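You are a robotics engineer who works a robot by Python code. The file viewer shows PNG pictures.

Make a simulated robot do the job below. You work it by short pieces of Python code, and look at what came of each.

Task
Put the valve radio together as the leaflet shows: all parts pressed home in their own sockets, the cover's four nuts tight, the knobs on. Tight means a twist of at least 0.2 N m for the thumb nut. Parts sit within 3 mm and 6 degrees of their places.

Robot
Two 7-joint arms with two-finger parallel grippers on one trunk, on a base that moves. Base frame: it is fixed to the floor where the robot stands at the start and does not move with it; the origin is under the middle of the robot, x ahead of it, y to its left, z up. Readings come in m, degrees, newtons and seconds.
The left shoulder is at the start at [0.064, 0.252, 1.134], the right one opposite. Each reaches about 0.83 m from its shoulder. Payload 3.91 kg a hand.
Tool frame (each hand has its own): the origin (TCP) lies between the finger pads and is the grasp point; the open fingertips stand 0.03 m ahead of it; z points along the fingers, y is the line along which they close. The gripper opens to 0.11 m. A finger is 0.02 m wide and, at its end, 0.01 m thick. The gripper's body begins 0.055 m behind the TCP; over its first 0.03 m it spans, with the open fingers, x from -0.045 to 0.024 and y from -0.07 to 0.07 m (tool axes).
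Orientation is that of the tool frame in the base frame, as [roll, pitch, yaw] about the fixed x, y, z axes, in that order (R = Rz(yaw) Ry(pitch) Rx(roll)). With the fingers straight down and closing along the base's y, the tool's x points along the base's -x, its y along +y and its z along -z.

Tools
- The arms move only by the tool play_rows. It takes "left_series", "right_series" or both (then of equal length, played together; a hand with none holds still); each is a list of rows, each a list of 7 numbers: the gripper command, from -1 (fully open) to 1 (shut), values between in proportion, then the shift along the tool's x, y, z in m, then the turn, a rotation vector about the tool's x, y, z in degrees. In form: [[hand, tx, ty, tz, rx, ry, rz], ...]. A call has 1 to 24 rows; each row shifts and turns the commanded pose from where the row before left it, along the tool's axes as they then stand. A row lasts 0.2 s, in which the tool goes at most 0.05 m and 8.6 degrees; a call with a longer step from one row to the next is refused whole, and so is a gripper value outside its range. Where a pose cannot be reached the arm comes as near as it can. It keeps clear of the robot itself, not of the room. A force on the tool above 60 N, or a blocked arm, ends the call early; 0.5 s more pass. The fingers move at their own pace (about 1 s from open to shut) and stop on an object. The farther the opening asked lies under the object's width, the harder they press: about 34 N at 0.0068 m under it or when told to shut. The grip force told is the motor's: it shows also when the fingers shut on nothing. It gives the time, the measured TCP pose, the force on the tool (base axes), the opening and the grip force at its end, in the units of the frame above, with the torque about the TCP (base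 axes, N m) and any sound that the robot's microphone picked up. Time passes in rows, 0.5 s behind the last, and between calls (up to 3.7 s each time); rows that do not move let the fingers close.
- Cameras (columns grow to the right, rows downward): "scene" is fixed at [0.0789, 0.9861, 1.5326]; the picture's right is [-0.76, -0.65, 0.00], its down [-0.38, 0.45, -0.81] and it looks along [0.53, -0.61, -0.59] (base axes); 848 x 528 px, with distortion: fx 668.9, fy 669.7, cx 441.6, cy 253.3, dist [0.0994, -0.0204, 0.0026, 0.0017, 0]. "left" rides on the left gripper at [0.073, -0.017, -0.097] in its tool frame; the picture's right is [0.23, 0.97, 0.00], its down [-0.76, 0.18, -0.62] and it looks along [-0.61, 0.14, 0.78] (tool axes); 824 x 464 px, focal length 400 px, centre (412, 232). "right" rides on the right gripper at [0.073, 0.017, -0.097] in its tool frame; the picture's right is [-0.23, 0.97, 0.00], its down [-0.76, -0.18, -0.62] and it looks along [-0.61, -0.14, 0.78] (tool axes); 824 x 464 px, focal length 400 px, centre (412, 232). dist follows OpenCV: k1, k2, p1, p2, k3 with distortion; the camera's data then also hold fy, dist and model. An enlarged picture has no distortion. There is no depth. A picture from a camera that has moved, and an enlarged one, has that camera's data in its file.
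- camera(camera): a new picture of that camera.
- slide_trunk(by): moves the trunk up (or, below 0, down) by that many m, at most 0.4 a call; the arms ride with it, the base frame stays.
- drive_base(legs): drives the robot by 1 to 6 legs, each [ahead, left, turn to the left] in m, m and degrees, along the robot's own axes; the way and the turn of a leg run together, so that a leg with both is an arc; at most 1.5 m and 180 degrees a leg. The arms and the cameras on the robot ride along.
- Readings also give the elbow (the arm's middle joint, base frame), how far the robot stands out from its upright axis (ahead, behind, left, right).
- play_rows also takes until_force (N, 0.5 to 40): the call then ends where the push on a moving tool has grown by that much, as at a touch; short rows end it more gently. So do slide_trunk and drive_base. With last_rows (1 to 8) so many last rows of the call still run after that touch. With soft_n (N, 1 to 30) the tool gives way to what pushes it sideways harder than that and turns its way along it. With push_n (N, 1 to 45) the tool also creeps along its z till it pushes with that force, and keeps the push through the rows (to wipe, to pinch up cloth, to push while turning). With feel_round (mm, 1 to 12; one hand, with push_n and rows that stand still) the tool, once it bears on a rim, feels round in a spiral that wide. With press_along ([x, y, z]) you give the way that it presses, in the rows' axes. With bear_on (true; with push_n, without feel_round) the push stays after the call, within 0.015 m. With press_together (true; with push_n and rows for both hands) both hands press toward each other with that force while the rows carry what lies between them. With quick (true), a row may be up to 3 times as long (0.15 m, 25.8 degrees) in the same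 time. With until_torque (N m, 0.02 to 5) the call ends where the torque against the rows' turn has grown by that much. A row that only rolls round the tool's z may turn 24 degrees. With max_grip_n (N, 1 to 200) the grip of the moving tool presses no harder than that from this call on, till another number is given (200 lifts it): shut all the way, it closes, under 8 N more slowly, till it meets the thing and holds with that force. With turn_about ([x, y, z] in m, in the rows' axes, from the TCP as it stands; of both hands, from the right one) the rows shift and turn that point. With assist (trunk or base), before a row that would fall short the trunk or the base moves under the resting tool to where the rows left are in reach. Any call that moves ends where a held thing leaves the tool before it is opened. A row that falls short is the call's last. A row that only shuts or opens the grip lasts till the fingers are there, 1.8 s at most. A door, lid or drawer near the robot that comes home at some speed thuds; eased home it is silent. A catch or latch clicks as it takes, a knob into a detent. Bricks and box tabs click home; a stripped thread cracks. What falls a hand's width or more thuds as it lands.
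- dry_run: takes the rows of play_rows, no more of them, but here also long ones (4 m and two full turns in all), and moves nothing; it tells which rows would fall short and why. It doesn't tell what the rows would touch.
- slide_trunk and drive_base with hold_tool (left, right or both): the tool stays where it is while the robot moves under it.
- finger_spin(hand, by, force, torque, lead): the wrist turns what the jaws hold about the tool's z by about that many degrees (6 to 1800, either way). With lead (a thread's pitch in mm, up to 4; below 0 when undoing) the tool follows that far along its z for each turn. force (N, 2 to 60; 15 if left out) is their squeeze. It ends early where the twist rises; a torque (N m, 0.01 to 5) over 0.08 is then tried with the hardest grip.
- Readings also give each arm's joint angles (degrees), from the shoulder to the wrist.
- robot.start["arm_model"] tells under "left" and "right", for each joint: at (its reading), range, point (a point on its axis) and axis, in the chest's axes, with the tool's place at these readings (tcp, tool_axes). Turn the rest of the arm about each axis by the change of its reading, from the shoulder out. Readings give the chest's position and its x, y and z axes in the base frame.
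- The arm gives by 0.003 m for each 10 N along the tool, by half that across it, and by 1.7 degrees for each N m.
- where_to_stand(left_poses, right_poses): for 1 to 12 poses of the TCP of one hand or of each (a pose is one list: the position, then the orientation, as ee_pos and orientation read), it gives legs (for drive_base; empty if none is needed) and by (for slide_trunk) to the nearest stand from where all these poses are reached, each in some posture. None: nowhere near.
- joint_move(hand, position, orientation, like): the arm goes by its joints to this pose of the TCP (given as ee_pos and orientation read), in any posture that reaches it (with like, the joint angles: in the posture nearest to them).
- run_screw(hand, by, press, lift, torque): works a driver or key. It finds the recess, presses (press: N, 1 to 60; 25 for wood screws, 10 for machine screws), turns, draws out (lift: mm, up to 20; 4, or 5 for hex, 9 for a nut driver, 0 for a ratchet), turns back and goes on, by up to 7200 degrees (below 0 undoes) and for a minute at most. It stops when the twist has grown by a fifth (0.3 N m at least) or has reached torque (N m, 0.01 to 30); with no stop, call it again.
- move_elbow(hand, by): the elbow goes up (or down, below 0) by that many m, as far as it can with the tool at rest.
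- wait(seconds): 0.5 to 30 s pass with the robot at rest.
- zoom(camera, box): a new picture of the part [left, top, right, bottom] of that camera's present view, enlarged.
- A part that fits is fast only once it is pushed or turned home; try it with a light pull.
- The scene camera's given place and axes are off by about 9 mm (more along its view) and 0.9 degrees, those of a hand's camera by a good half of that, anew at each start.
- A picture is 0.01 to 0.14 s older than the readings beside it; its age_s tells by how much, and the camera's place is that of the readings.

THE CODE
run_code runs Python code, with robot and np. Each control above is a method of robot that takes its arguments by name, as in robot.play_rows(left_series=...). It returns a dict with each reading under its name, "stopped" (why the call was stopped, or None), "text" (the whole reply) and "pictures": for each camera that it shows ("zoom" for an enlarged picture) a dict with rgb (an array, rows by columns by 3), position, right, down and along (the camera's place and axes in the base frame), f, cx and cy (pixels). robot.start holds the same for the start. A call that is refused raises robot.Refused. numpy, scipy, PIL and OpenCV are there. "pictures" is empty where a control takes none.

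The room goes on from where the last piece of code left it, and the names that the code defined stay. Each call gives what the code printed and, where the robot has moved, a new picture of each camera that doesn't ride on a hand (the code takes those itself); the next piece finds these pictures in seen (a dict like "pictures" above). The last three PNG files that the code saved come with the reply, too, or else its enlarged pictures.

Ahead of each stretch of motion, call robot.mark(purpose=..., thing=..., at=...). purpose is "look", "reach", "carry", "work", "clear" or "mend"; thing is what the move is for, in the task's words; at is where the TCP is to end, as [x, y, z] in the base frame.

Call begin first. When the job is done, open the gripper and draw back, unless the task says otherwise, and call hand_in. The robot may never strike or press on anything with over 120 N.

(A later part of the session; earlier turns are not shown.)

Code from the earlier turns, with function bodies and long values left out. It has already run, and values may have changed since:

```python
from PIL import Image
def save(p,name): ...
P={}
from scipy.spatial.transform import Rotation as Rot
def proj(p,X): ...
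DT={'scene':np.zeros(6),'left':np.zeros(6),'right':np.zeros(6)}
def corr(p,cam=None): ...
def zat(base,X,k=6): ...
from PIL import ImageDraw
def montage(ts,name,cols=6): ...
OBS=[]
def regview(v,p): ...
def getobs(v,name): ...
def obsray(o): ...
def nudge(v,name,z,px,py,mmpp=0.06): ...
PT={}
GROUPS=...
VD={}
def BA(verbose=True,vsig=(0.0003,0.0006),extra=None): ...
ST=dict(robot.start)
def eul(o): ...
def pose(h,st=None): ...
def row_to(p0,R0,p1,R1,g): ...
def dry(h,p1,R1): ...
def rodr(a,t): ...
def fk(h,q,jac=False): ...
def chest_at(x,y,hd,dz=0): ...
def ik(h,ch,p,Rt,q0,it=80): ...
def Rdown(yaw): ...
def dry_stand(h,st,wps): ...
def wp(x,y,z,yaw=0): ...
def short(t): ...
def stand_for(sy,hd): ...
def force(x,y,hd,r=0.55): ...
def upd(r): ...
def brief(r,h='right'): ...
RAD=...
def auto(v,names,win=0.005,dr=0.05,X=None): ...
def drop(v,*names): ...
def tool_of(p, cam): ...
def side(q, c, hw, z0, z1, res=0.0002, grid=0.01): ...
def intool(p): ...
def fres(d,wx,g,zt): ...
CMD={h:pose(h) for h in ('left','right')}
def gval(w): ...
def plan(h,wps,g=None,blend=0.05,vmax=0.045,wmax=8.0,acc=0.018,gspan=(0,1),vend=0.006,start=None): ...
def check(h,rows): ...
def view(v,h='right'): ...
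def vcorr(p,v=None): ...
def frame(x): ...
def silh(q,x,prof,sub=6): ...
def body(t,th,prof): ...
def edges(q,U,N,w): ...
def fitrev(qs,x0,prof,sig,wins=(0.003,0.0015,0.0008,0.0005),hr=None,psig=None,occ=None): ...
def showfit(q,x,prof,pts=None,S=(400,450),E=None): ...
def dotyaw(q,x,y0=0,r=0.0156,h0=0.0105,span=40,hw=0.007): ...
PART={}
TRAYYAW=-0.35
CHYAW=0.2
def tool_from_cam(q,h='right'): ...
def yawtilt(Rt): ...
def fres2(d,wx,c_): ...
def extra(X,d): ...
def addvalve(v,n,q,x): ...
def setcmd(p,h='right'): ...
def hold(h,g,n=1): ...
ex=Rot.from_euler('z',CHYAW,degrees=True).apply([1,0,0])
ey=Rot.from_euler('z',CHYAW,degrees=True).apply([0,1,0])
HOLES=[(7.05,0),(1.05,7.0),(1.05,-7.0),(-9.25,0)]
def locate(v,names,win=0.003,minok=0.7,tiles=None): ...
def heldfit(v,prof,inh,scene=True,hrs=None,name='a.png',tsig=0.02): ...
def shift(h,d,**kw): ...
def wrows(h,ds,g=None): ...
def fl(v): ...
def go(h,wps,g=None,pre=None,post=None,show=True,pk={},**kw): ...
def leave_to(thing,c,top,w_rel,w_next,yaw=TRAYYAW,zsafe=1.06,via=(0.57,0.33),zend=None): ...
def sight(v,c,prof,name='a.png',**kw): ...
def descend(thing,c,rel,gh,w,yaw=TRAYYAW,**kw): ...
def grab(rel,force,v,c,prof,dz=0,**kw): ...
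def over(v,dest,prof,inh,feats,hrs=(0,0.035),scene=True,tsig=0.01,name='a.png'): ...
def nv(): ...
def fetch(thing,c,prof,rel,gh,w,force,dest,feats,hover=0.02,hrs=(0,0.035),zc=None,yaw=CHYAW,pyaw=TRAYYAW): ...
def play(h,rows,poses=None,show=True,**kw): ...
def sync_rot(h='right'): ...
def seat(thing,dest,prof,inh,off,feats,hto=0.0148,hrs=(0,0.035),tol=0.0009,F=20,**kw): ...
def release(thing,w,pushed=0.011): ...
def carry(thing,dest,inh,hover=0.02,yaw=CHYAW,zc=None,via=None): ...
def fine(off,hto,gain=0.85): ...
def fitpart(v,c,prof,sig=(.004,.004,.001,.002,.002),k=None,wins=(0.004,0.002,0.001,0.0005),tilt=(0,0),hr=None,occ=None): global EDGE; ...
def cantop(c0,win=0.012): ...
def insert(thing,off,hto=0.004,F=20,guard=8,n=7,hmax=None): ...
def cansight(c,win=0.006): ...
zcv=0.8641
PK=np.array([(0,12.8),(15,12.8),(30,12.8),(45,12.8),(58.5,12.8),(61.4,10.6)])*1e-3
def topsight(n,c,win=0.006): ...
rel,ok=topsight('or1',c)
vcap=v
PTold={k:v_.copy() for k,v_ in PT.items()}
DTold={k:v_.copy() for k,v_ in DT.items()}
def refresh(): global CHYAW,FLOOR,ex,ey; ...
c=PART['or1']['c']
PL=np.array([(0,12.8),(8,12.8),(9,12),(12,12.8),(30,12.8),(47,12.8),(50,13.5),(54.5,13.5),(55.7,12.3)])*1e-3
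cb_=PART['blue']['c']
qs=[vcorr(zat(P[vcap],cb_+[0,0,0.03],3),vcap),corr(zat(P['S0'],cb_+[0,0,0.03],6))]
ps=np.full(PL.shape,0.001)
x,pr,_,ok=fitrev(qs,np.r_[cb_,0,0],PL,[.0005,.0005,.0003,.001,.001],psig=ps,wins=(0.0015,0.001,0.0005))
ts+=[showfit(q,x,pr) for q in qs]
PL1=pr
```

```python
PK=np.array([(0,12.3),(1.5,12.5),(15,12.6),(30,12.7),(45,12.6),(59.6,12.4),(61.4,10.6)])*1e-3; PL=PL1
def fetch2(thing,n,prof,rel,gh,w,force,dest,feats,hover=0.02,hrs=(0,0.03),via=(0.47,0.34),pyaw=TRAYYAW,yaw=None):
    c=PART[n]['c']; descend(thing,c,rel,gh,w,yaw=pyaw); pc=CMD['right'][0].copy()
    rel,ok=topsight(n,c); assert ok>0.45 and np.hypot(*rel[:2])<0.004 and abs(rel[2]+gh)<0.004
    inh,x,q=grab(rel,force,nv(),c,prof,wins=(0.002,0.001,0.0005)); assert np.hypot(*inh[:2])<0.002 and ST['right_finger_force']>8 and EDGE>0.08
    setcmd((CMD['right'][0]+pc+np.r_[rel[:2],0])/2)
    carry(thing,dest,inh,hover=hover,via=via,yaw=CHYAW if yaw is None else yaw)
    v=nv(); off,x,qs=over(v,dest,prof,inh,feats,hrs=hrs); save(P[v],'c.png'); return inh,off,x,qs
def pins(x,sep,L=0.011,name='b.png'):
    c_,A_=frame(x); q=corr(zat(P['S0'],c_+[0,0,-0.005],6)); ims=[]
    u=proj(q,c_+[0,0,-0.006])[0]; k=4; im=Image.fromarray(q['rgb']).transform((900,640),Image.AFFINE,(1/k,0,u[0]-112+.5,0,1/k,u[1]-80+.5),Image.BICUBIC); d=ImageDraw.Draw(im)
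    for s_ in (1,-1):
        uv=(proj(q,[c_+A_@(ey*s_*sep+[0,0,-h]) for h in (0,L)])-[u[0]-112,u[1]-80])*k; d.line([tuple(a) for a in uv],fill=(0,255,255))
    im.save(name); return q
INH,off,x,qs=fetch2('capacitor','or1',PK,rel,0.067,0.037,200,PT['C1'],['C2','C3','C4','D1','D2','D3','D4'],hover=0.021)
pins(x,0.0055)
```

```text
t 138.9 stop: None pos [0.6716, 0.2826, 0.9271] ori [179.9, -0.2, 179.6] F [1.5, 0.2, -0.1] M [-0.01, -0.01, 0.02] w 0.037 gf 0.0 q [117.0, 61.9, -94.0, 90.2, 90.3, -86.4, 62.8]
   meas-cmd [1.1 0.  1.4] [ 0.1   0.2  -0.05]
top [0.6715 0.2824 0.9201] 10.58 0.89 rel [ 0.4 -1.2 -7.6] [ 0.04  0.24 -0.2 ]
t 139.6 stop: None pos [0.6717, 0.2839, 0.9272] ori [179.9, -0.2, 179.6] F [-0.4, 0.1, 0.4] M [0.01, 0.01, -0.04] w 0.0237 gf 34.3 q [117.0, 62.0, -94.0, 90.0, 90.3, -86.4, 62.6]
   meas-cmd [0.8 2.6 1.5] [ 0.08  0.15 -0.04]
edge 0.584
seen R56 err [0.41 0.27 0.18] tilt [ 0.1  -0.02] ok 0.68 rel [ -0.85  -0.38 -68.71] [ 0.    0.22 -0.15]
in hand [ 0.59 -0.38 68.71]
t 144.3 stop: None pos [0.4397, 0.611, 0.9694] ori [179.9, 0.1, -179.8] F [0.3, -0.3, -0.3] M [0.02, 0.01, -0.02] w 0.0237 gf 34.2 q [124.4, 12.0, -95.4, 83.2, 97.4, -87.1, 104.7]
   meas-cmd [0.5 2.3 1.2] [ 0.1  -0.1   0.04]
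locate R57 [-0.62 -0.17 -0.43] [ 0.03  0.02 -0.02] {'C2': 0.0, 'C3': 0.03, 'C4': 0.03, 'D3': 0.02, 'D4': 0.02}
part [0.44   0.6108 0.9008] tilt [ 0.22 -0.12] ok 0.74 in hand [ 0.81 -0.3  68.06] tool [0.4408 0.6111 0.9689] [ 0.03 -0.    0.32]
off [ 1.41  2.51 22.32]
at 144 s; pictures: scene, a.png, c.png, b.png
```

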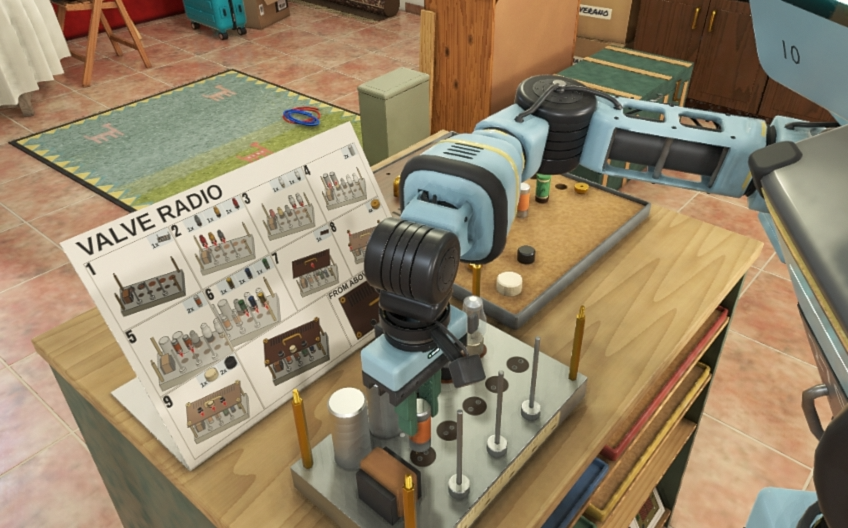

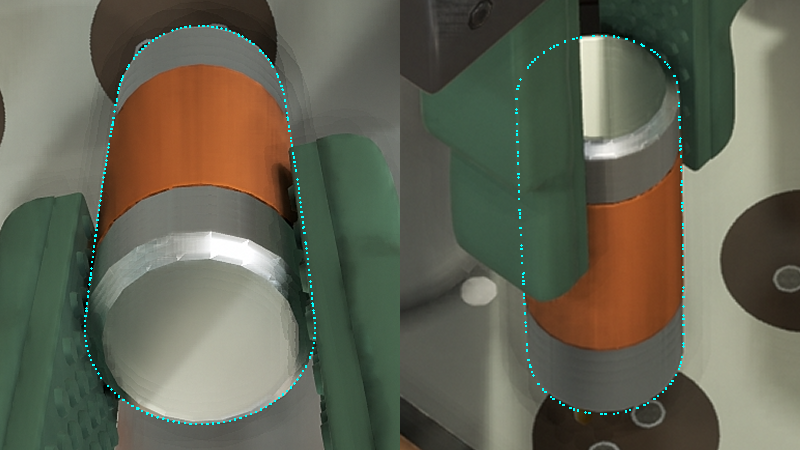

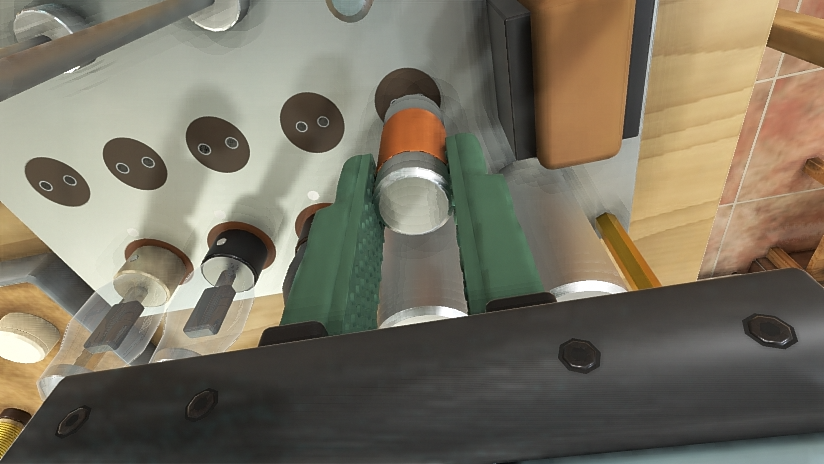

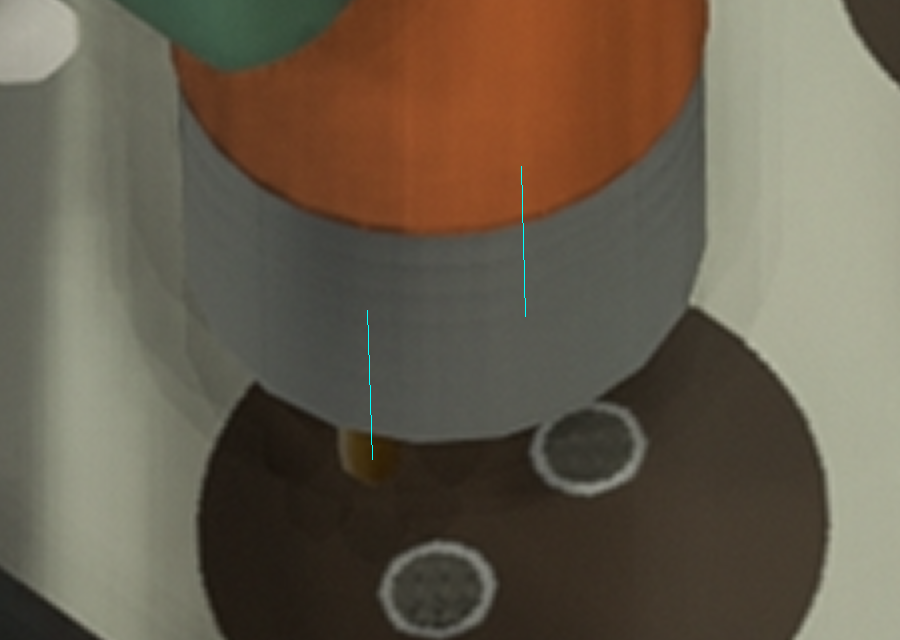

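```python
def insert(thing,off,hto=0.004,F=20,guard=8,n=7,hmax=None):
    z0=pose('right')[0][2]; robot.mark(purpose='work',thing=thing,at=fl(CMD['right'][0]-off))
    dz=off[2]-hto-0.001; k=int(np.ceil(dz/0.003))
    r=play('right',wrows('right',[[-off[0],-off[1],-0.001]]+[[0,0,-dz/k]]*k),until_force=guard); s1='snap' in r['text']
    h=off[2]-(z0-pose('right')[0][2]); print('height now',round(h*1e3,1))
    if r['stopped'] and h>(hmax or hto+0.0045): print('STOPPED HIGH'); return False
    r=play('right',hold('right',1,3 if s1 else n),push_n=10 if s1 else F); h=off[2]-(z0-pose('right')[0][2]); print('height now',round(h*1e3,1))
    return s1 or 'snap' in r['text']
ok,off=seat('capacitor',PT['C1'],PK,INH,off,['C2','C3','C4','D3','D4'],hrs=(0,0.03),tol=0.0011)
```

```text
t 145.0 stop: None pos [0.4388, 0.6064, 0.9635] ori [179.9, 0.0, -179.8] F [-0.3, 0.3, -0.1] M [0.01, 0.0, 0.04] w 0.0237 gf 34.5 q [123.8, 12.6, -95.7, 84.5, 96.8, -86.5, 105.4]
   meas-cmd [-0.8 -2.6  2.2] [0.07 0.03 0.03]
locate R58 [-0.21  0.02  0.66] [ 0.02 -0.02 -0.03] {'C2': 0.01, 'C3': 0.04, 'C4': 0.03, 'D3': 0.04, 'D4': 0.03}
part [0.4383 0.607  0.8937] tilt [ 0.2  -0.09] ok 0.72 in hand [ 0.76 -0.28 68.11] tool [0.4391 0.6073 0.9618] [-0.01  0.06  0.31]
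off [-0.32 -1.31 15.19]
t 145.7 stop: None pos [0.4379, 0.6092, 0.9628] ori [179.9, 0.0, -179.8] F [0.7, 0.1, -0.2] M [-0.03, 0.01, 0.01] w 0.0237 gf 34.1 q [123.7, 12.4, -95.7, 84.1, 96.8, -86.5, 105.3]
   meas-cmd [-1.5  0.8  1.4] [0.06 0.02 0.02]
locate R59 [0.02 0.39 0.02] [ 0.05 -0.02 -0.06] {'C2': 0.03, 'C3': 0.02, 'C4': 0.03, 'D3': 0.03, 'D4': 0.01}
part [0.4381 0.6085 0.8939] tilt [ 0.11 -0.26] ok 0.82 in hand [ 0.93 -0.27 67.7 ] tool [0.4391 0.6087 0.9616] [0.01 0.05 0.32]
off [-0.43  0.14 15.37]
t 147.0 stop: None pos [0.4378, 0.6071, 0.9527] ori [179.8, 0.2, -179.8] F [-0.4, -1.0, 6.3] M [-0.02, 0.04, -0.01] w 0.0237 gf 33.7 q [122.8, 12.4, -96.1, 84.3, 95.8, -85.7, 105.5]
   meas-cmd [-1.8 -1.5  2.5] [ 0.14 -0.19  0.02]
height now 5.3
t 148.5 stop: None pos [0.4381, 0.6072, 0.9481] ori [179.7, 0.3, -179.9] F [2.2, -0.8, 20.6] M [-0.12, -0.03, 0.03] w 0.0237 gf 34.3 q [122.1, 12.4, -96.2, 84.3, 95.1, -85.3, 105.6]
   meas-cmd [-1.5 -1.4 -2.1] [ 0.24 -0.29 -0.08]
   TXT ['heard: snap']
height now 0.7
snap True
locate R60 [-0.02 -0.2  -0.98] [ 0.05  0.   -0.08] {'C2': 0.03, 'C3': 0.02, 'C4': 0.05, 'D4': 0.05}
part [0.4386 0.6083 0.8782] tilt [ 0.29 -0.31] ok 0.72 in hand [ 0.49 -0.51 68.36] tool [0.4389 0.6086 0.9466] [ 0.25 -0.16  0.25]
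off [ 0.06  0.02 -0.3 ]
at 149 s; pictures: scene, a.png
```

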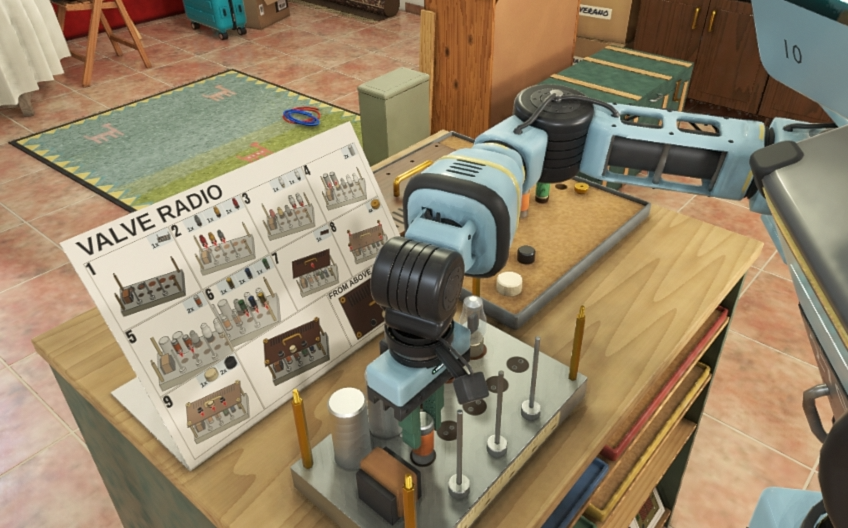

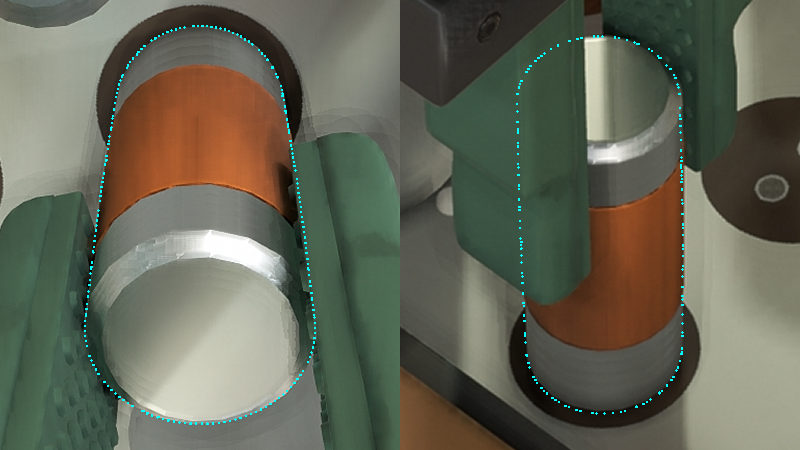

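```python
def fine(off,hto,gain=0.75):
    d=np.array([-off[0]*gain,-off[1]*gain,hto-off[2]]); return play('right',wrows('right',[d*0.6,d*0.4]))
release('capacitor',0.034)
c=PART['or2']['c']
r=leave_to('capacitor',c,0.9205,0.042,0.044,yaw=TRAYYAW,via=(0.50,0.34),zsafe=1.06)
rel,ok=topsight('or2',c); assert ok>0.45 and np.hypot(*rel[:2])<0.006
INH,off,x,qs=fetch2('capacitor','or2',PK,rel,0.067,0.037,200,PT['C2'],['C3','C4','C5','D2','D3','D4','D5'],hover=0.0195)
pins(x,0.0055)
```

```text
t 149.5 stop: None pos [0.4399, 0.6078, 0.9457] ori [179.9, 0.3, -179.8] F [-0.3, 0.0, -0.4] M [0.02, 0.01, 0.0] w 0.0343 gf 0.2 q [122.1, 12.4, -96.0, 84.2, 95.2, -85.6, 105.5]
   meas-cmd [ 1.  -0.8 -0.9] [ 0.04 -0.29  0.02]
t 153.9 stop: None pos [0.6672, 0.0789, 0.9684] ori [-179.7, -0.1, 179.8] F [0.4, -0.4, -0.7] M [0.0, 0.03, -0.04] w 0.0445 gf 0.1 q [120.5, 88.4, -88.6, 94.9, 90.4, -94.8, 41.0]
   meas-cmd [-1.6  0.3  2.9] [-0.3   0.1   0.15]
top [0.6696 0.0784 0.9201] 10.51 0.7 rel [  2.9  -0.4 -47.8] [-0.21  0.28 -0.17]
t 155.0 stop: None pos [0.6707, 0.077, 0.9271] ori [-179.9, 0.0, 179.5] F [-0.5, -1.0, -0.9] M [-0.01, -0.02, -0.03] w 0.0362 gf 0.1 q [115.9, 88.5, -90.8, 94.3, 89.7, -87.8, 40.8]
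   meas-cmd [ 1.9 -1.6  1.4] [-0.1   0.   -0.15]
top [0.6698 0.0778 0.9201] 10.43 0.79 rel [-0.2  1.8 -5.6] [-0.11  0.11 -0.47]
t 155.7 stop: None pos [0.6688, 0.0782, 0.927] ori [-179.9, 0.0, 179.5] F [0.0, 0.0, 0.1] M [-0.01, 0.02, 0.0] w 0.0236 gf 34.0 q [115.9, 88.3, -90.8, 94.4, 89.7, -87.8, 41.0]
   meas-cmd [ 0.2 -2.2  1.3] [-0.07  0.   -0.11]
edge 0.561
seen R63 err [0.23 0.12 0.14] tilt [0.02 0.03] ok 0.69 rel [ -0.13  -0.56 -68.05] [-0.16  0.1  -0.44]
in hand [ 0.01 -0.37 68.06]
t 160.7 stop: None pos [0.44, 0.5612, 0.9666] ori [179.9, -0.1, 179.9] F [0.1, -0.2, -0.5] M [0.03, 0.02, 0.0] w 0.0236 gf 33.9 q [120.0, 20.9, -89.3, 95.5, 92.7, -91.3, 109.0]
   meas-cmd [ 1.3 -0.5  0.6] [ 0.1   0.1  -0.26]
locate R64 [ 1.64  0.09 -0.89] [ 0.1  -0.05  0.06] {'C3': 0.07, 'C4': 0.06, 'C5': 0.03, 'D2': 0.03, 'D4': 0.05, 'D5': 0.08}
part [0.4408 0.5611 0.8983] tilt [0.11 0.04] ok 0.8 in hand [ 0.29 -0.35 67.15] tool [0.4413 0.5613 0.9654] [0.16 0.2  0.01]
off [ 2.07 -0.25 19.77]
at 161 s; pictures: scene, a.png, c.png, b.png
```

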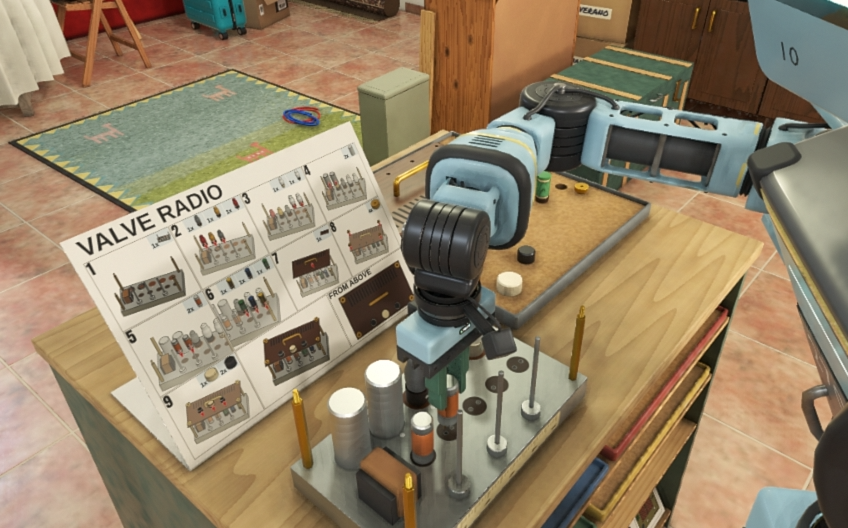

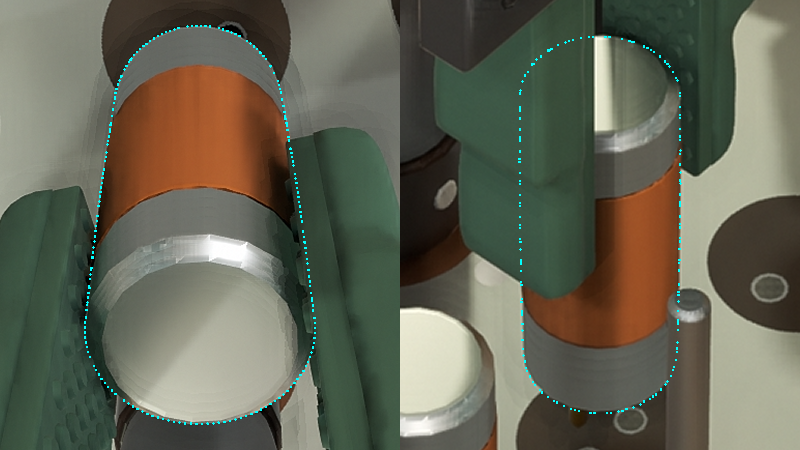

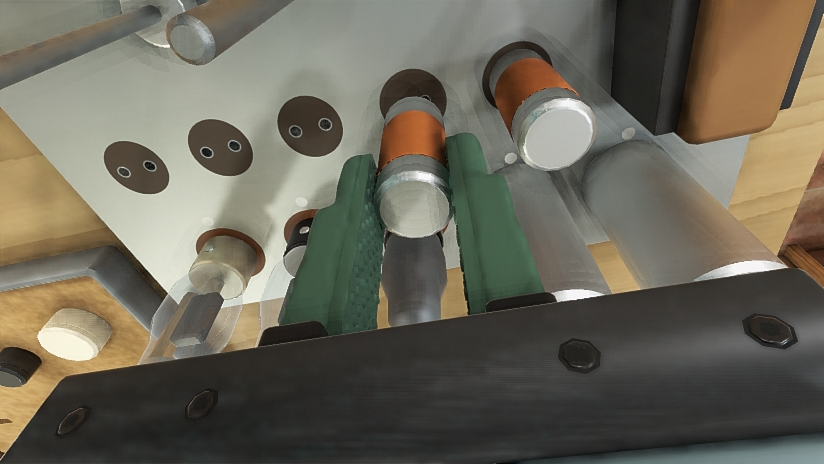

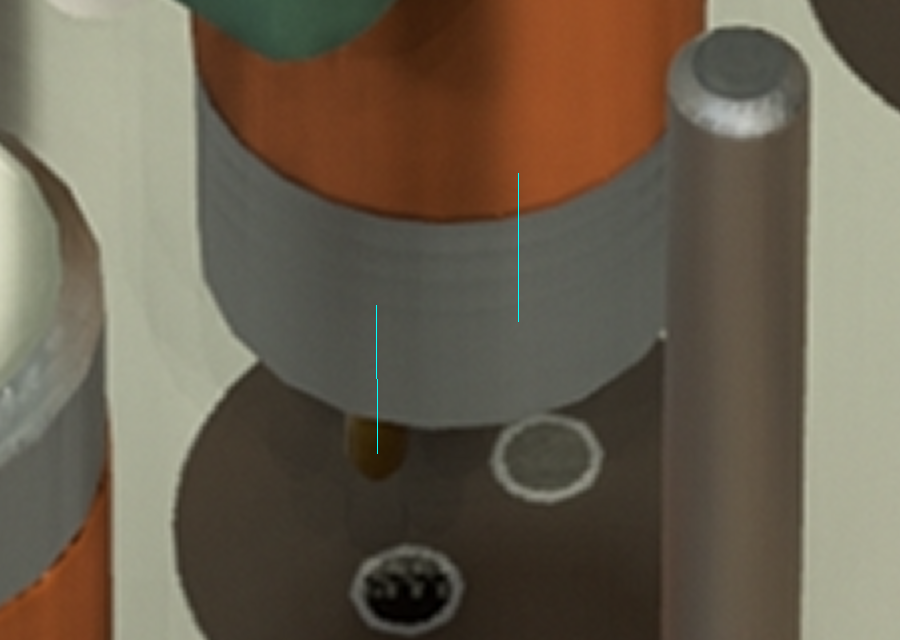

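```python
ok,off=seat('capacitor',PT['C2'],PK,INH,off,['C3','C4','C5','D2','D4','D5'],hrs=(0,0.03),tol=0.0013)
```

```text
t 161.4 stop: None pos [0.4392, 0.5624, 0.9614] ori [179.9, 0.0, 179.9] F [0.1, 0.5, -0.1] M [0.0, -0.03, 0.02] w 0.0236 gf 33.9 q [119.4, 20.7, -89.6, 95.6, 92.2, -90.9, 109.3]
   meas-cmd [-0.5  0.9  1. ] [ 0.07 -0.02 -0.2 ]
locate R65 [ 0.22  0.34 -0.6 ] [ 0.03 -0.    0.01] {'C3': 0.03, 'C4': 0.04, 'C5': 0.03, 'D2': 0.04, 'D4': 0.07, 'D5': 0.05}
part [0.4396 0.5617 0.8928] tilt [ 0.15 -0.19] ok 0.77 in hand [ 0.32 -0.33 67.04] tool [0.44   0.5618 0.9599] [0.2  0.04 0.02]
off [ 0.88  0.36 14.36]
t 162.8 stop: None pos [0.4375, 0.5607, 0.9542] ori [179.8, -0.1, 179.9] F [-0.7, 1.4, 3.9] M [0.05, 0.04, 0.03] w 0.0236 gf 34.1 q [118.7, 20.8, -89.8, 96.0, 91.4, -90.3, 109.5]
   meas-cmd [-1.6 -0.7  4.7] [ 0.16  0.08 -0.15]
height now 7.2
t 164.4 stop: None pos [0.4377, 0.561, 0.9467] ori [179.7, 0.0, 179.9] F [0.9, -1.4, 20.1] M [-0.13, 0.09, -0.02] w 0.0236 gf 34.5 q [117.9, 20.7, -90.0, 95.7, 90.6, -89.9, 109.4]
   meas-cmd [-1.4 -0.4 -2.8] [ 0.26 -0.02 -0.15]
   TXT ['heard: snap']
height now -0.3
snap True
locate R66 [-0.96 -0.92  0.77] [-0.03  0.01  0.01] {'C3': 0.05, 'C4': 0.04, 'C5': 0.01, 'D2': 0.02, 'D4': 0.09, 'D5': 0.03}
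part [0.439  0.5613 0.8779] tilt [0.42 0.06] ok 0.63 in hand [-0.57 -0.54 68.22] tool [0.4386 0.5614 0.9461] [ 0.35  0.14 -0.03]
off [ 0.29 -0.03 -0.61]
at 164 s; pictures: scene, a.png
```

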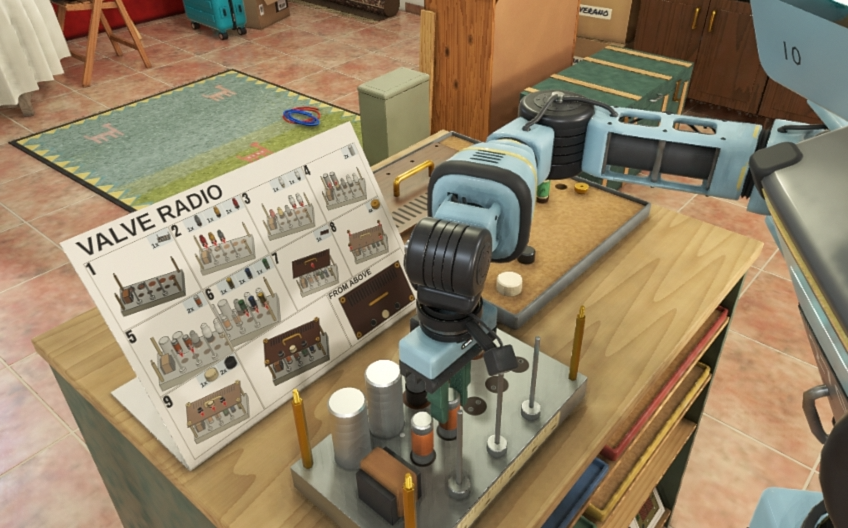

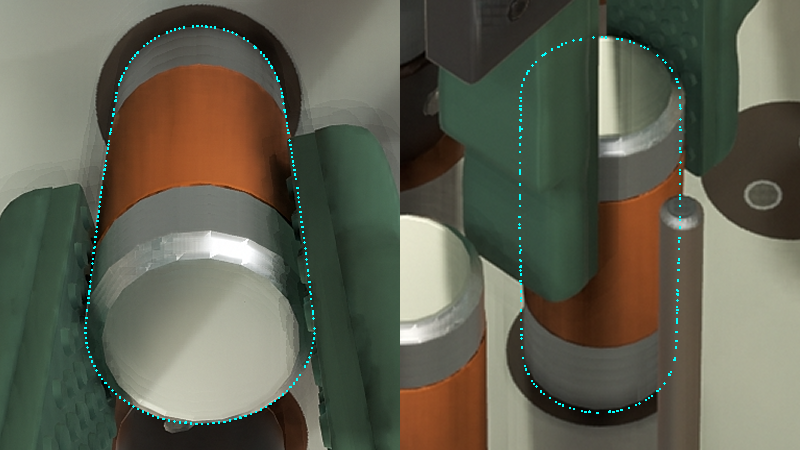

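```python
release('capacitor',0.033)
c=PART['green']['c']
r=leave_to('green coil',c,0.9148,0.042,0.045,yaw=TRAYYAW,via=(0.49,0.33),zsafe=1.06)
rel,ok=topsight('green',c); assert ok>0.45 and np.hypot(*rel[:2])<0.006
INH,off,x,qs=fetch2('green coil','green',PL,rel,0.063,0.038,200,PT['C3'],['C4','C5','D2','D3','D4','D5'],hover=0.0195)
pins(x,0.0075)
```

```text
t 165.4 stop: None pos [0.4375, 0.5623, 0.9474] ori [179.8, 0.2, 179.8] F [0.0, -0.5, 0.4] M [0.01, -0.01, 0.03] w 0.0334 gf 0.1 q [117.9, 20.7, -90.0, 95.8, 90.3, -89.9, 109.6]
   meas-cmd [-1.1  0.9  1.3] [ 0.16 -0.22 -0.25]
t 170.1 stop: None pos [0.6694, 0.0103, 0.9608] ori [-180.0, -0.2, 179.7] F [0.3, -1.0, 0.1] M [0.0, -0.04, 0.01] w 0.0456 gf 0.0 q [108.0, 94.3, -78.2, 90.3, 90.7, -92.7, 30.8]
   meas-cmd [ 0.9 -0.5  1. ] [0.   0.2  0.05]
top [0.6687 0.0103 0.9143] 12.78 0.52 rel [  0.7  -0.7 -46.6] [ 0.05  0.19 -0.19]
t 171.6 stop: None pos [0.6692, 0.0087, 0.9236] ori [-180.0, -0.2, 179.7] F [-0.2, -0.6, 0.4] M [0.02, -0.01, 0.02] w 0.0375 gf 0.1 q [104.2, 94.2, -81.1, 89.9, 91.0, -86.0, 30.5]
   meas-cmd [ 0.7 -2.1  1.9] [0.   0.2  0.05]
top [0.6701 0.011  0.9143] 12.79 0.47 rel [-0.3  1.7 -8.1] [ 0.06  0.21 -0.21]
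t 172.3 stop: None pos [0.6698, 0.0104, 0.9224] ori [-179.9, -0.2, 179.7] F [0.3, -0.5, 0.5] M [0.01, -0.03, 0.0] w 0.0254 gf 33.8 q [104.2, 94.0, -81.1, 90.0, 90.9, -86.0, 30.7]
   meas-cmd [ 1.6 -2.1  0.7] [-0.1   0.15  0.04]
edge 0.631
seen R69 err [-0.2   0.27  0.29] tilt [ 0.07 -0.02] ok 0.82 rel [ -1.09  -0.06 -62.38] [-0.09  0.26 -0.28]
in hand [ 0.81  0.04 62.38]
t 177.4 stop: None pos [0.4391, 0.5118, 0.9623] ori [-180.0, 0.1, 180.0] F [-1.0, 0.2, 0.2] M [0.0, 0.01, 0.03] w 0.0254 gf 34.2 q [119.4, 29.1, -89.7, 106.1, 92.4, -90.9, 111.4]
   meas-cmd [-0.5  0.5  1.9] [ 0.   -0.1  -0.16]
locate R70 [-0.31 -0.43 -0.84] [ 0.02  0.   -0.04] {'C4': 0.06, 'C5': 0.03, 'D2': 0.01, 'D3': 0.02, 'D5': 0.08}
part [0.4398 0.511  0.8988] tilt [ 0.43 -0.01] ok 0.74 in hand [ 0.84  0.18 62.54] tool [0.4407 0.5109 0.9613] [-0.1   0.06  0.07]
off [ 0.99 -0.35 20.28]
at 177 s; pictures: scene, a.png, c.png, b.png
```

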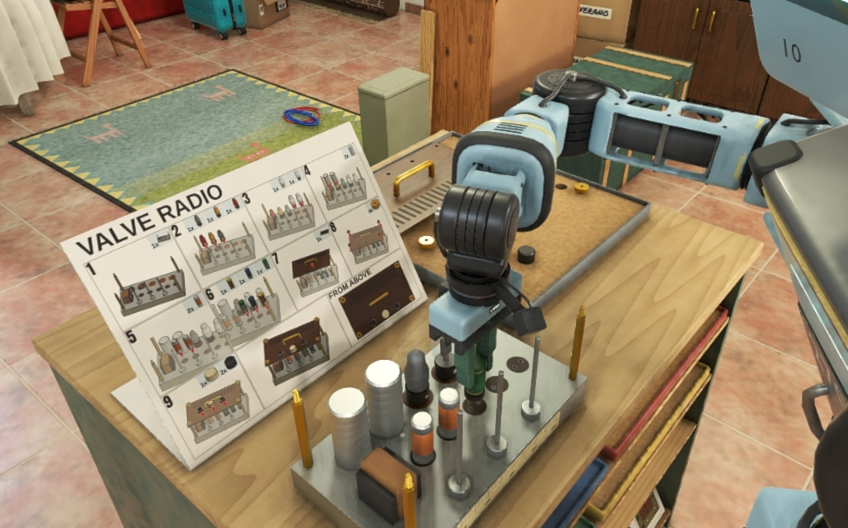

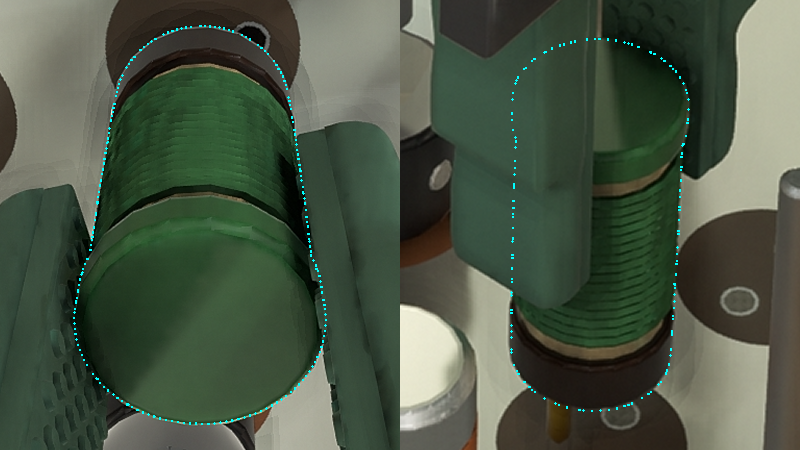

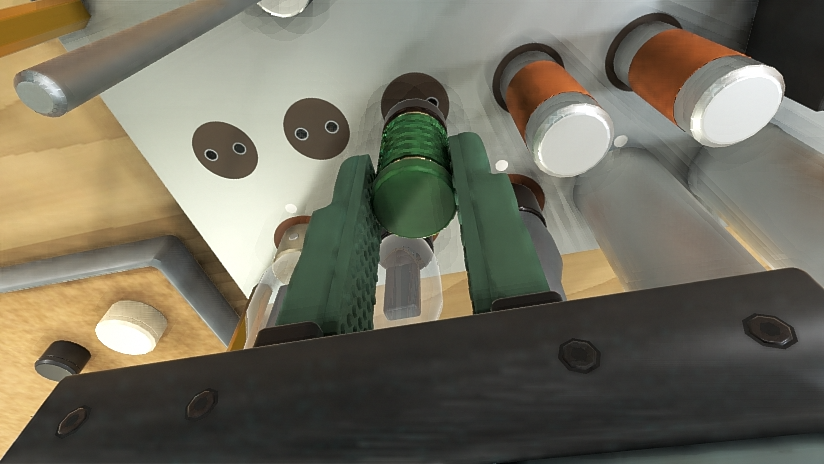

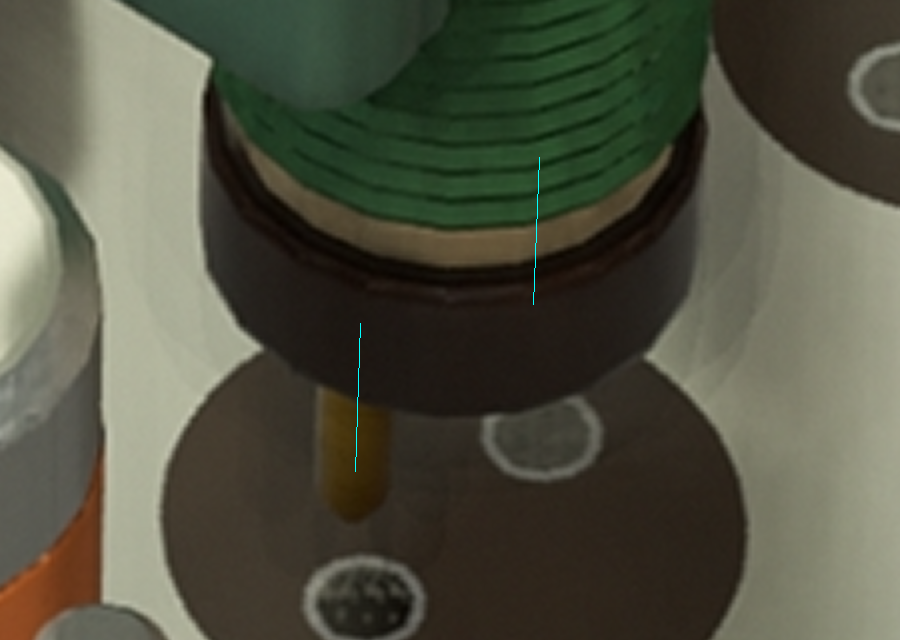

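```python
ok,off=seat('green coil',PT['C3'],PL,INH,off,['C4','C5','D2','D3','D5'],hto=0.0172,hrs=(0,0.03),tol=0.0013,hmax=0.0105,n=8)
```

```text
t 179.1 stop: None pos [0.4379, 0.5113, 0.9464] ori [179.9, 0.3, 180.0] F [3.1, 2.1, -0.9] M [0.12, -0.11, 0.03] w 0.0254 gf 33.8 q [117.9, 29.1, -90.5, 106.7, 90.4, -89.7, 111.9]
   meas-cmd [-1.8  0.1  1.4] [ 0.1  -0.27 -0.12]
height now 4.4
t 180.9 stop: None pos [0.4391, 0.5116, 0.9428] ori [-180.0, 0.3, 180.0] F [3.3, -0.6, 19.3] M [-0.15, -0.02, 0.03] w 0.0254 gf 34.4 q [117.3, 28.9, -90.6, 106.3, 89.9, -89.6, 111.7]
   meas-cmd [-0.6  0.4 -2.2] [ 0.   -0.27 -0.12]
   TXT ['heard: snap']
height now 0.8
snap True
locate R71 [ 0.68  0.39 -0.16] [ 0.04 -0.03 -0.03] {'C4': 0.03, 'C5': 0.05, 'D5': 0.03}
part [0.4383 0.5113 0.8794] tilt [ 0.26 -0.15] ok 0.73 in hand [ 0.71 -0.18 62.58] tool [0.4388 0.5114 0.942 ] [ 0.1  -0.21  0.18]
off [-0.52  0.01  0.89]
at 181 s; pictures: scene, a.png
```

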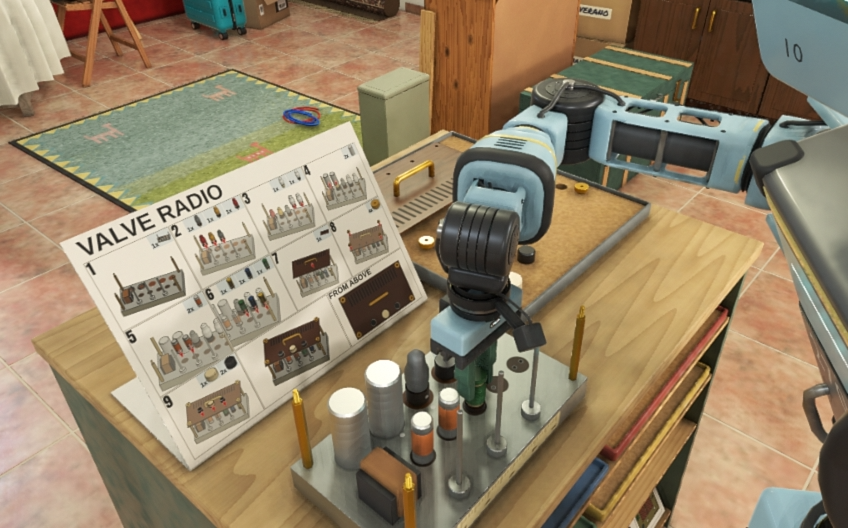

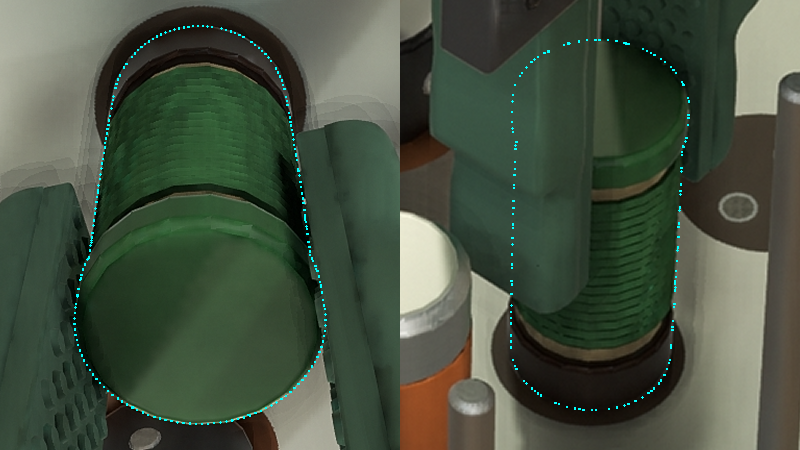

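```python
def fetch2(thing,n,prof,rel,gh,w,force,dest,feats,hover=0.02,hrs=(0,0.03),via=(0.47,0.34),pyaw=TRAYYAW,yaw=None):
    c=PART[n]['c']; descend(thing,c,rel,gh,w,yaw=pyaw); pc=CMD['right'][0].copy()
    rel,x,q=sight(nv(),c,prof,wins=(0.003,0.002,0.001,0.0005)); assert EDGE>0.15 and np.hypot(*rel[:2])<0.004 and abs(rel[2]+gh)<0.004
    inh,x,q=grab(rel,force,nv(),c,prof,wins=(0.002,0.001,0.0005)); assert np.hypot(*inh[:2])<0.002 and ST['right_finger_force']>8 and EDGE>0.08
    setcmd((CMD['right'][0]+pc+np.r_[rel[:2],0])/2)
    carry(thing,dest,inh,hover=hover,via=via,yaw=CHYAW if yaw is None else yaw)
    v=nv(); off,x,qs=over(v,dest,prof,inh,feats,hrs=hrs); save(P[v],'c.png'); return inh,off,x,qs
release('green coil',0.035)
c=PART['blue']['c']
r=leave_to('blue coil',c,0.9148,0.042,0.045,yaw=TRAYYAW,via=(0.49,0.34),zsafe=1.06)
rel,x,q=sight(nv(),c,PL); assert EDGE>0.15 and np.hypot(*rel[:2])<0.006
INH,off,x,qs=fetch2('blue coil','blue',PL,rel,0.063,0.038,200,PT['C4'],['C5','D3','D4','D5','KC','KB1'],hover=0.0205)
pins(x,0.0075,L=0.014)
```

```text
t 181.9 stop: None pos [0.4384, 0.5107, 0.9413] ori [-179.9, 0.3, -180.0] F [-0.6, -0.2, -0.3] M [0.01, 0.0, 0.03] w 0.0348 gf 0.1 q [117.2, 28.9, -90.5, 106.2, 89.9, -89.7, 111.7]
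   meas-cmd [-0.4 -0.7 -0.7] [-0.1  -0.28 -0.12]
t 185.6 stop: None pos [0.6671, 0.2137, 0.9603] ori [-179.9, 0.0, 179.6] F [-0.1, 0.1, 0.3] M [-0.02, -0.04, 0.01] w 0.0444 gf 0.1 q [111.6, 72.0, -81.4, 95.0, 88.9, -94.0, 57.5]
   meas-cmd [-2.4 -0.7  0.5] [-0.1   0.   -0.05]
edge 0.661
seen R72 err [ 1.55  1.47 -0.35] tilt [ 0.03 -0.  ] ok 0.94 rel [   2.31    0.68 -100.88] [ 0.06  0.25 -0.41]
t 186.7 stop: None pos [0.6717, 0.2147, 0.925] ori [-179.9, 0.0, 179.6] F [0.0, 0.0, -0.5] M [0.02, 0.0, 0.0] w 0.0382 gf 0.0 q [109.8, 71.5, -85.2, 93.9, 87.8, -88.6, 57.0]
   meas-cmd [2.2 0.3 3.3] [-0.1   0.   -0.05]
edge 0.816
seen R73 err [0.72 0.53 1.5 ] tilt [-0.03  0.04] ok 0.92 rel [ -1.39  -0.37 -64.96] [-0.09  0.35 -0.28]
t 187.3 stop: None pos [0.6695, 0.2131, 0.9244] ori [-179.9, 0.0, 179.6] F [0.2, 0.1, 0.3] M [0.01, 0.04, 0.01] w 0.0254 gf 33.7 q [109.7, 71.7, -85.2, 94.1, 87.7, -88.4, 57.1]
   meas-cmd [ 1.4 -0.9  2.7] [-0.07  0.   -0.04]
edge 0.607
seen R74 err [ 2.68 -0.39  0.42] tilt [0.03 0.  ] ok 0.82 rel [ -0.58  -0.3  -63.8 ] [-0.1   0.22 -0.19]
in hand [ 0.34 -0.19 63.8 ]
t 191.5 stop: None pos [0.439, 0.4634, 0.9648] ori [-179.9, 0.0, -179.6] F [-0.1, -0.1, -0.7] M [0.0, 0.01, 0.01] w 0.0254 gf 34.3 q [117.9, 36.7, -88.0, 114.8, 92.0, -92.2, 112.0]
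   meas-cmd [-0.3 -1.1  2. ] [-0.1  -0.    0.24]
locate R75 [-0.08 -0.09  0.13] [ 0.11 -0.01  0.02] {'C5': 0.08, 'D3': 0.05, 'KC': 0.03}
part [0.4388 0.464  0.9003] tilt [0.05 0.14] ok 0.77 in hand [ 0.55 -0.14 63.84] tool [0.4394 0.4643 0.9641] [-0.12  0.06  0.63]
off [-0.16 -0.32 21.75]
at 192 s; pictures: scene, a.png, c.png, b.png
```

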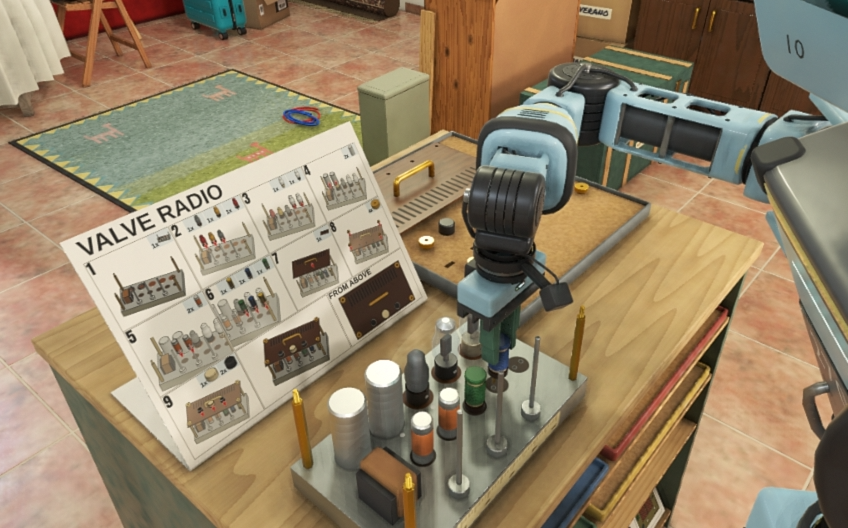

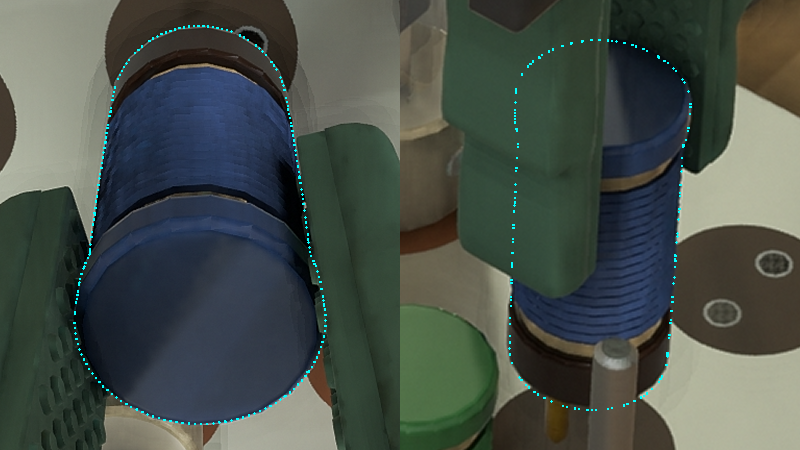

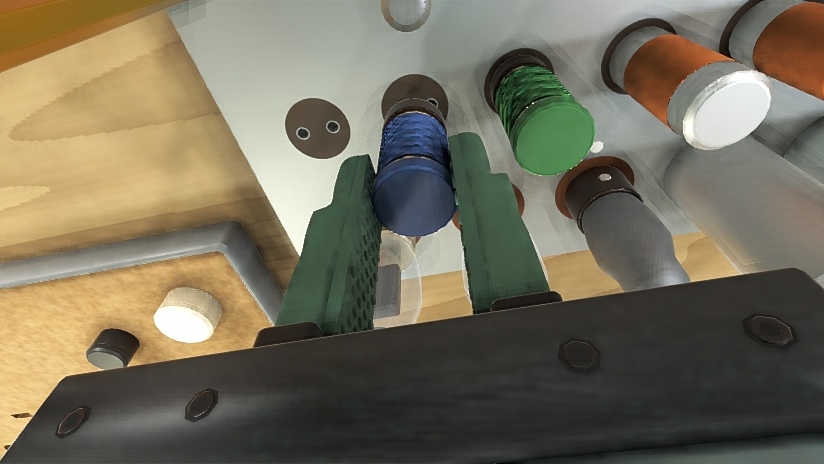

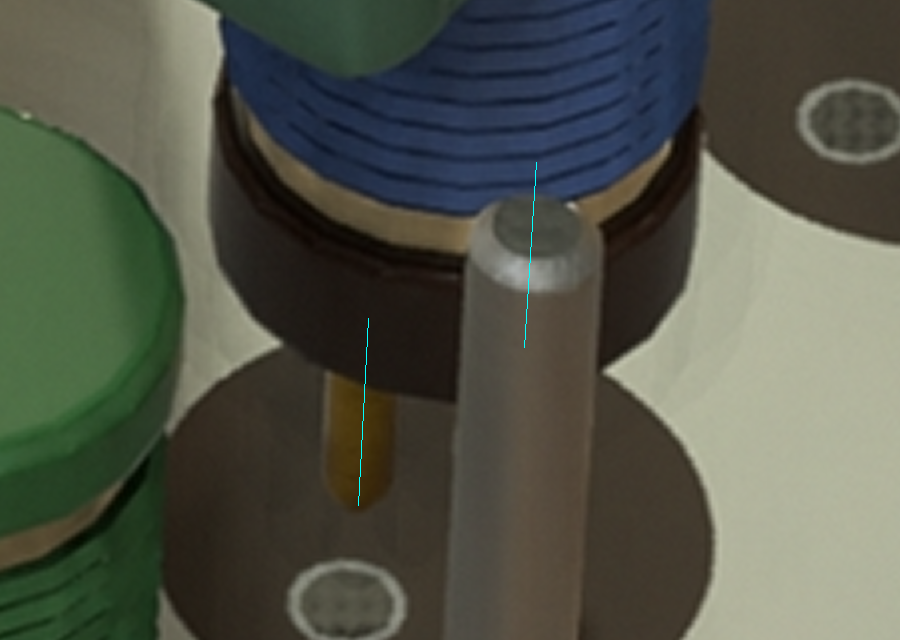

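```python
ok,off=seat('blue coil',PT['C4'],PL,INH,off,['C5','D3','KC','KB1'],hto=0.0172,hrs=(0,0.03),tol=0.0013,hmax=0.0105,n=8)
assert ok and abs(off[2])<0.0016
release('blue coil',0.034)
c=PART['yellow']['c']
r=leave_to('yellow coil',c,0.9148,0.042,0.045,yaw=TRAYYAW,via=(0.48,0.33),zsafe=1.06)
rel,x,q=sight(nv(),c,PL); assert EDGE>0.15 and np.hypot(*rel[:2])<0.006
INH,off,x,qs=fetch2('yellow coil','yellow',PL,rel,0.063,0.038,200,PT['C5'],['D3','D4','D5','KC','KB1','K50','K51'],hover=0.0205,via=(0.47,0.31))
pins(x,0.0075,L=0.014)
```

```text
t 193.3 stop: None pos [0.4383, 0.4652, 0.9472] ori [-179.8, -0.1, -179.6] F [-0.8, -0.6, -0.7] M [-0.02, 0.0, -0.04] w 0.0254 gf 33.5 q [116.0, 36.7, -89.0, 114.8, 89.8, -90.9, 111.9]
   meas-cmd [-1.3  0.6  0.9] [-0.18  0.1   0.18]
height now 4.2
t 195.0 stop: None pos [0.4384, 0.4647, 0.9436] ori [-179.8, 0.0, -179.5] F [-1.1, -4.6, 20.2] M [-0.22, 0.09, 0.02] w 0.0254 gf 33.9 q [115.5, 36.6, -89.1, 114.5, 89.2, -90.7, 111.7]
   meas-cmd [-1.2  0.1 -2.7] [-0.13 -0.03  0.23]
   TXT ['heard: snap']
height now 0.6
snap True
locate R76 [-0.21  0.59 -0.3 ] [0.02 0.01 0.01] {'C5': 0.01}
part [0.4387 0.4645 0.8792] tilt [-0.04  0.21] ok 0.68 in hand [ 0.57 -0.21 63.88] tool [0.4394 0.4649 0.9431] [-0.14  0.13  0.71]
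off [-0.28  0.18  0.69]
t 196.7 stop: None pos [0.4384, 0.4646, 0.944] ori [-179.9, 0.0, -179.6] F [0.2, 0.5, -0.4] M [0.0, 0.0, 0.01] w 0.0342 gf 0.1 q [115.5, 36.7, -88.9, 114.9, 89.2, -90.8, 111.9]
   meas-cmd [-1.  -0.3  0.9] [-0.03 -0.03  0.13]
t 200.2 stop: None pos [0.6695, 0.1457, 0.9637] ori [179.8, 0.1, 179.6] F [0.2, -0.8, -0.1] M [0.02, 0.0, -0.01] w 0.045 gf 0.0 q [108.8, 80.5, -78.4, 95.4, 89.1, -93.9, 49.4]
   meas-cmd [ 0.1 -0.8  3.9] [ 0.2  -0.1  -0.05]
edge 0.375
seen R77 err [0.91 0.31 0.45] tilt [-0.02 -0.01] ok 0.91 rel [  -0.99    1.11 -103.34] [ 0.05  0.05 -0.3 ]
t 202.0 stop: None pos [0.6696, 0.1477, 0.9224] ori [179.8, 0.2, 179.7] F [-0.5, 0.0, 0.6] M [-0.01, 0.0, -0.02] w 0.0377 gf 0.1 q [105.2, 80.3, -82.0, 95.3, 87.8, -87.1, 49.6]
   meas-cmd [0.2 1.2 0.7] [ 0.2  -0.2   0.05]
edge 0.462
seen R78 err [ 0.8   0.93 -0.28] tilt [-0.02  0.01] ok 0.93 rel [ -0.28  -0.48 -62.37] [ 0.11 -0.05 -0.23]
t 202.6 stop: None pos [0.6696, 0.1476, 0.9224] ori [179.9, 0.0, 179.7] F [0.5, -0.4, -0.4] M [-0.02, 0.01, 0.01] w 0.0254 gf 33.6 q [105.2, 80.3, -82.0, 95.3, 87.9, -87.1, 49.6]
   meas-cmd [0.2 1.1 0.7] [0.05 0.05 0.04]
edge 0.531
seen R79 err [ 0.9   0.94 -0.3 ] tilt [-0.01  0.01] ok 0.82 rel [ -0.17  -0.37 -62.39] [ 0.11 -0.04 -0.23]
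in hand [ 0.21 -0.49 62.39]
t 207.0 stop: None pos [0.4392, 0.4176, 0.9629] ori [-179.9, -0.3, -180.0] F [0.4, 0.1, -1.2] M [-0.02, -0.02, -0.01] w 0.0254 gf 34.5 q [115.4, 44.5, -85.2, 122.6, 91.3, -93.7, 112.3]
   meas-cmd [-0.1 -0.2  1.5] [-0.1   0.3  -0.16]
locate R80 [0. 0. 0.] [0. 0. 0.] {}
part [0.4381 0.4184 0.8996] tilt [0.13 0.98] ok 0.83 in hand [ 0.11 -0.43 63.34] tool [0.4385 0.4189 0.9629] [-0.1   0.23  0.24]
off [-0.99  1.04 21.09]
at 207 s; pictures: scene, a.png, c.png, b.png
```

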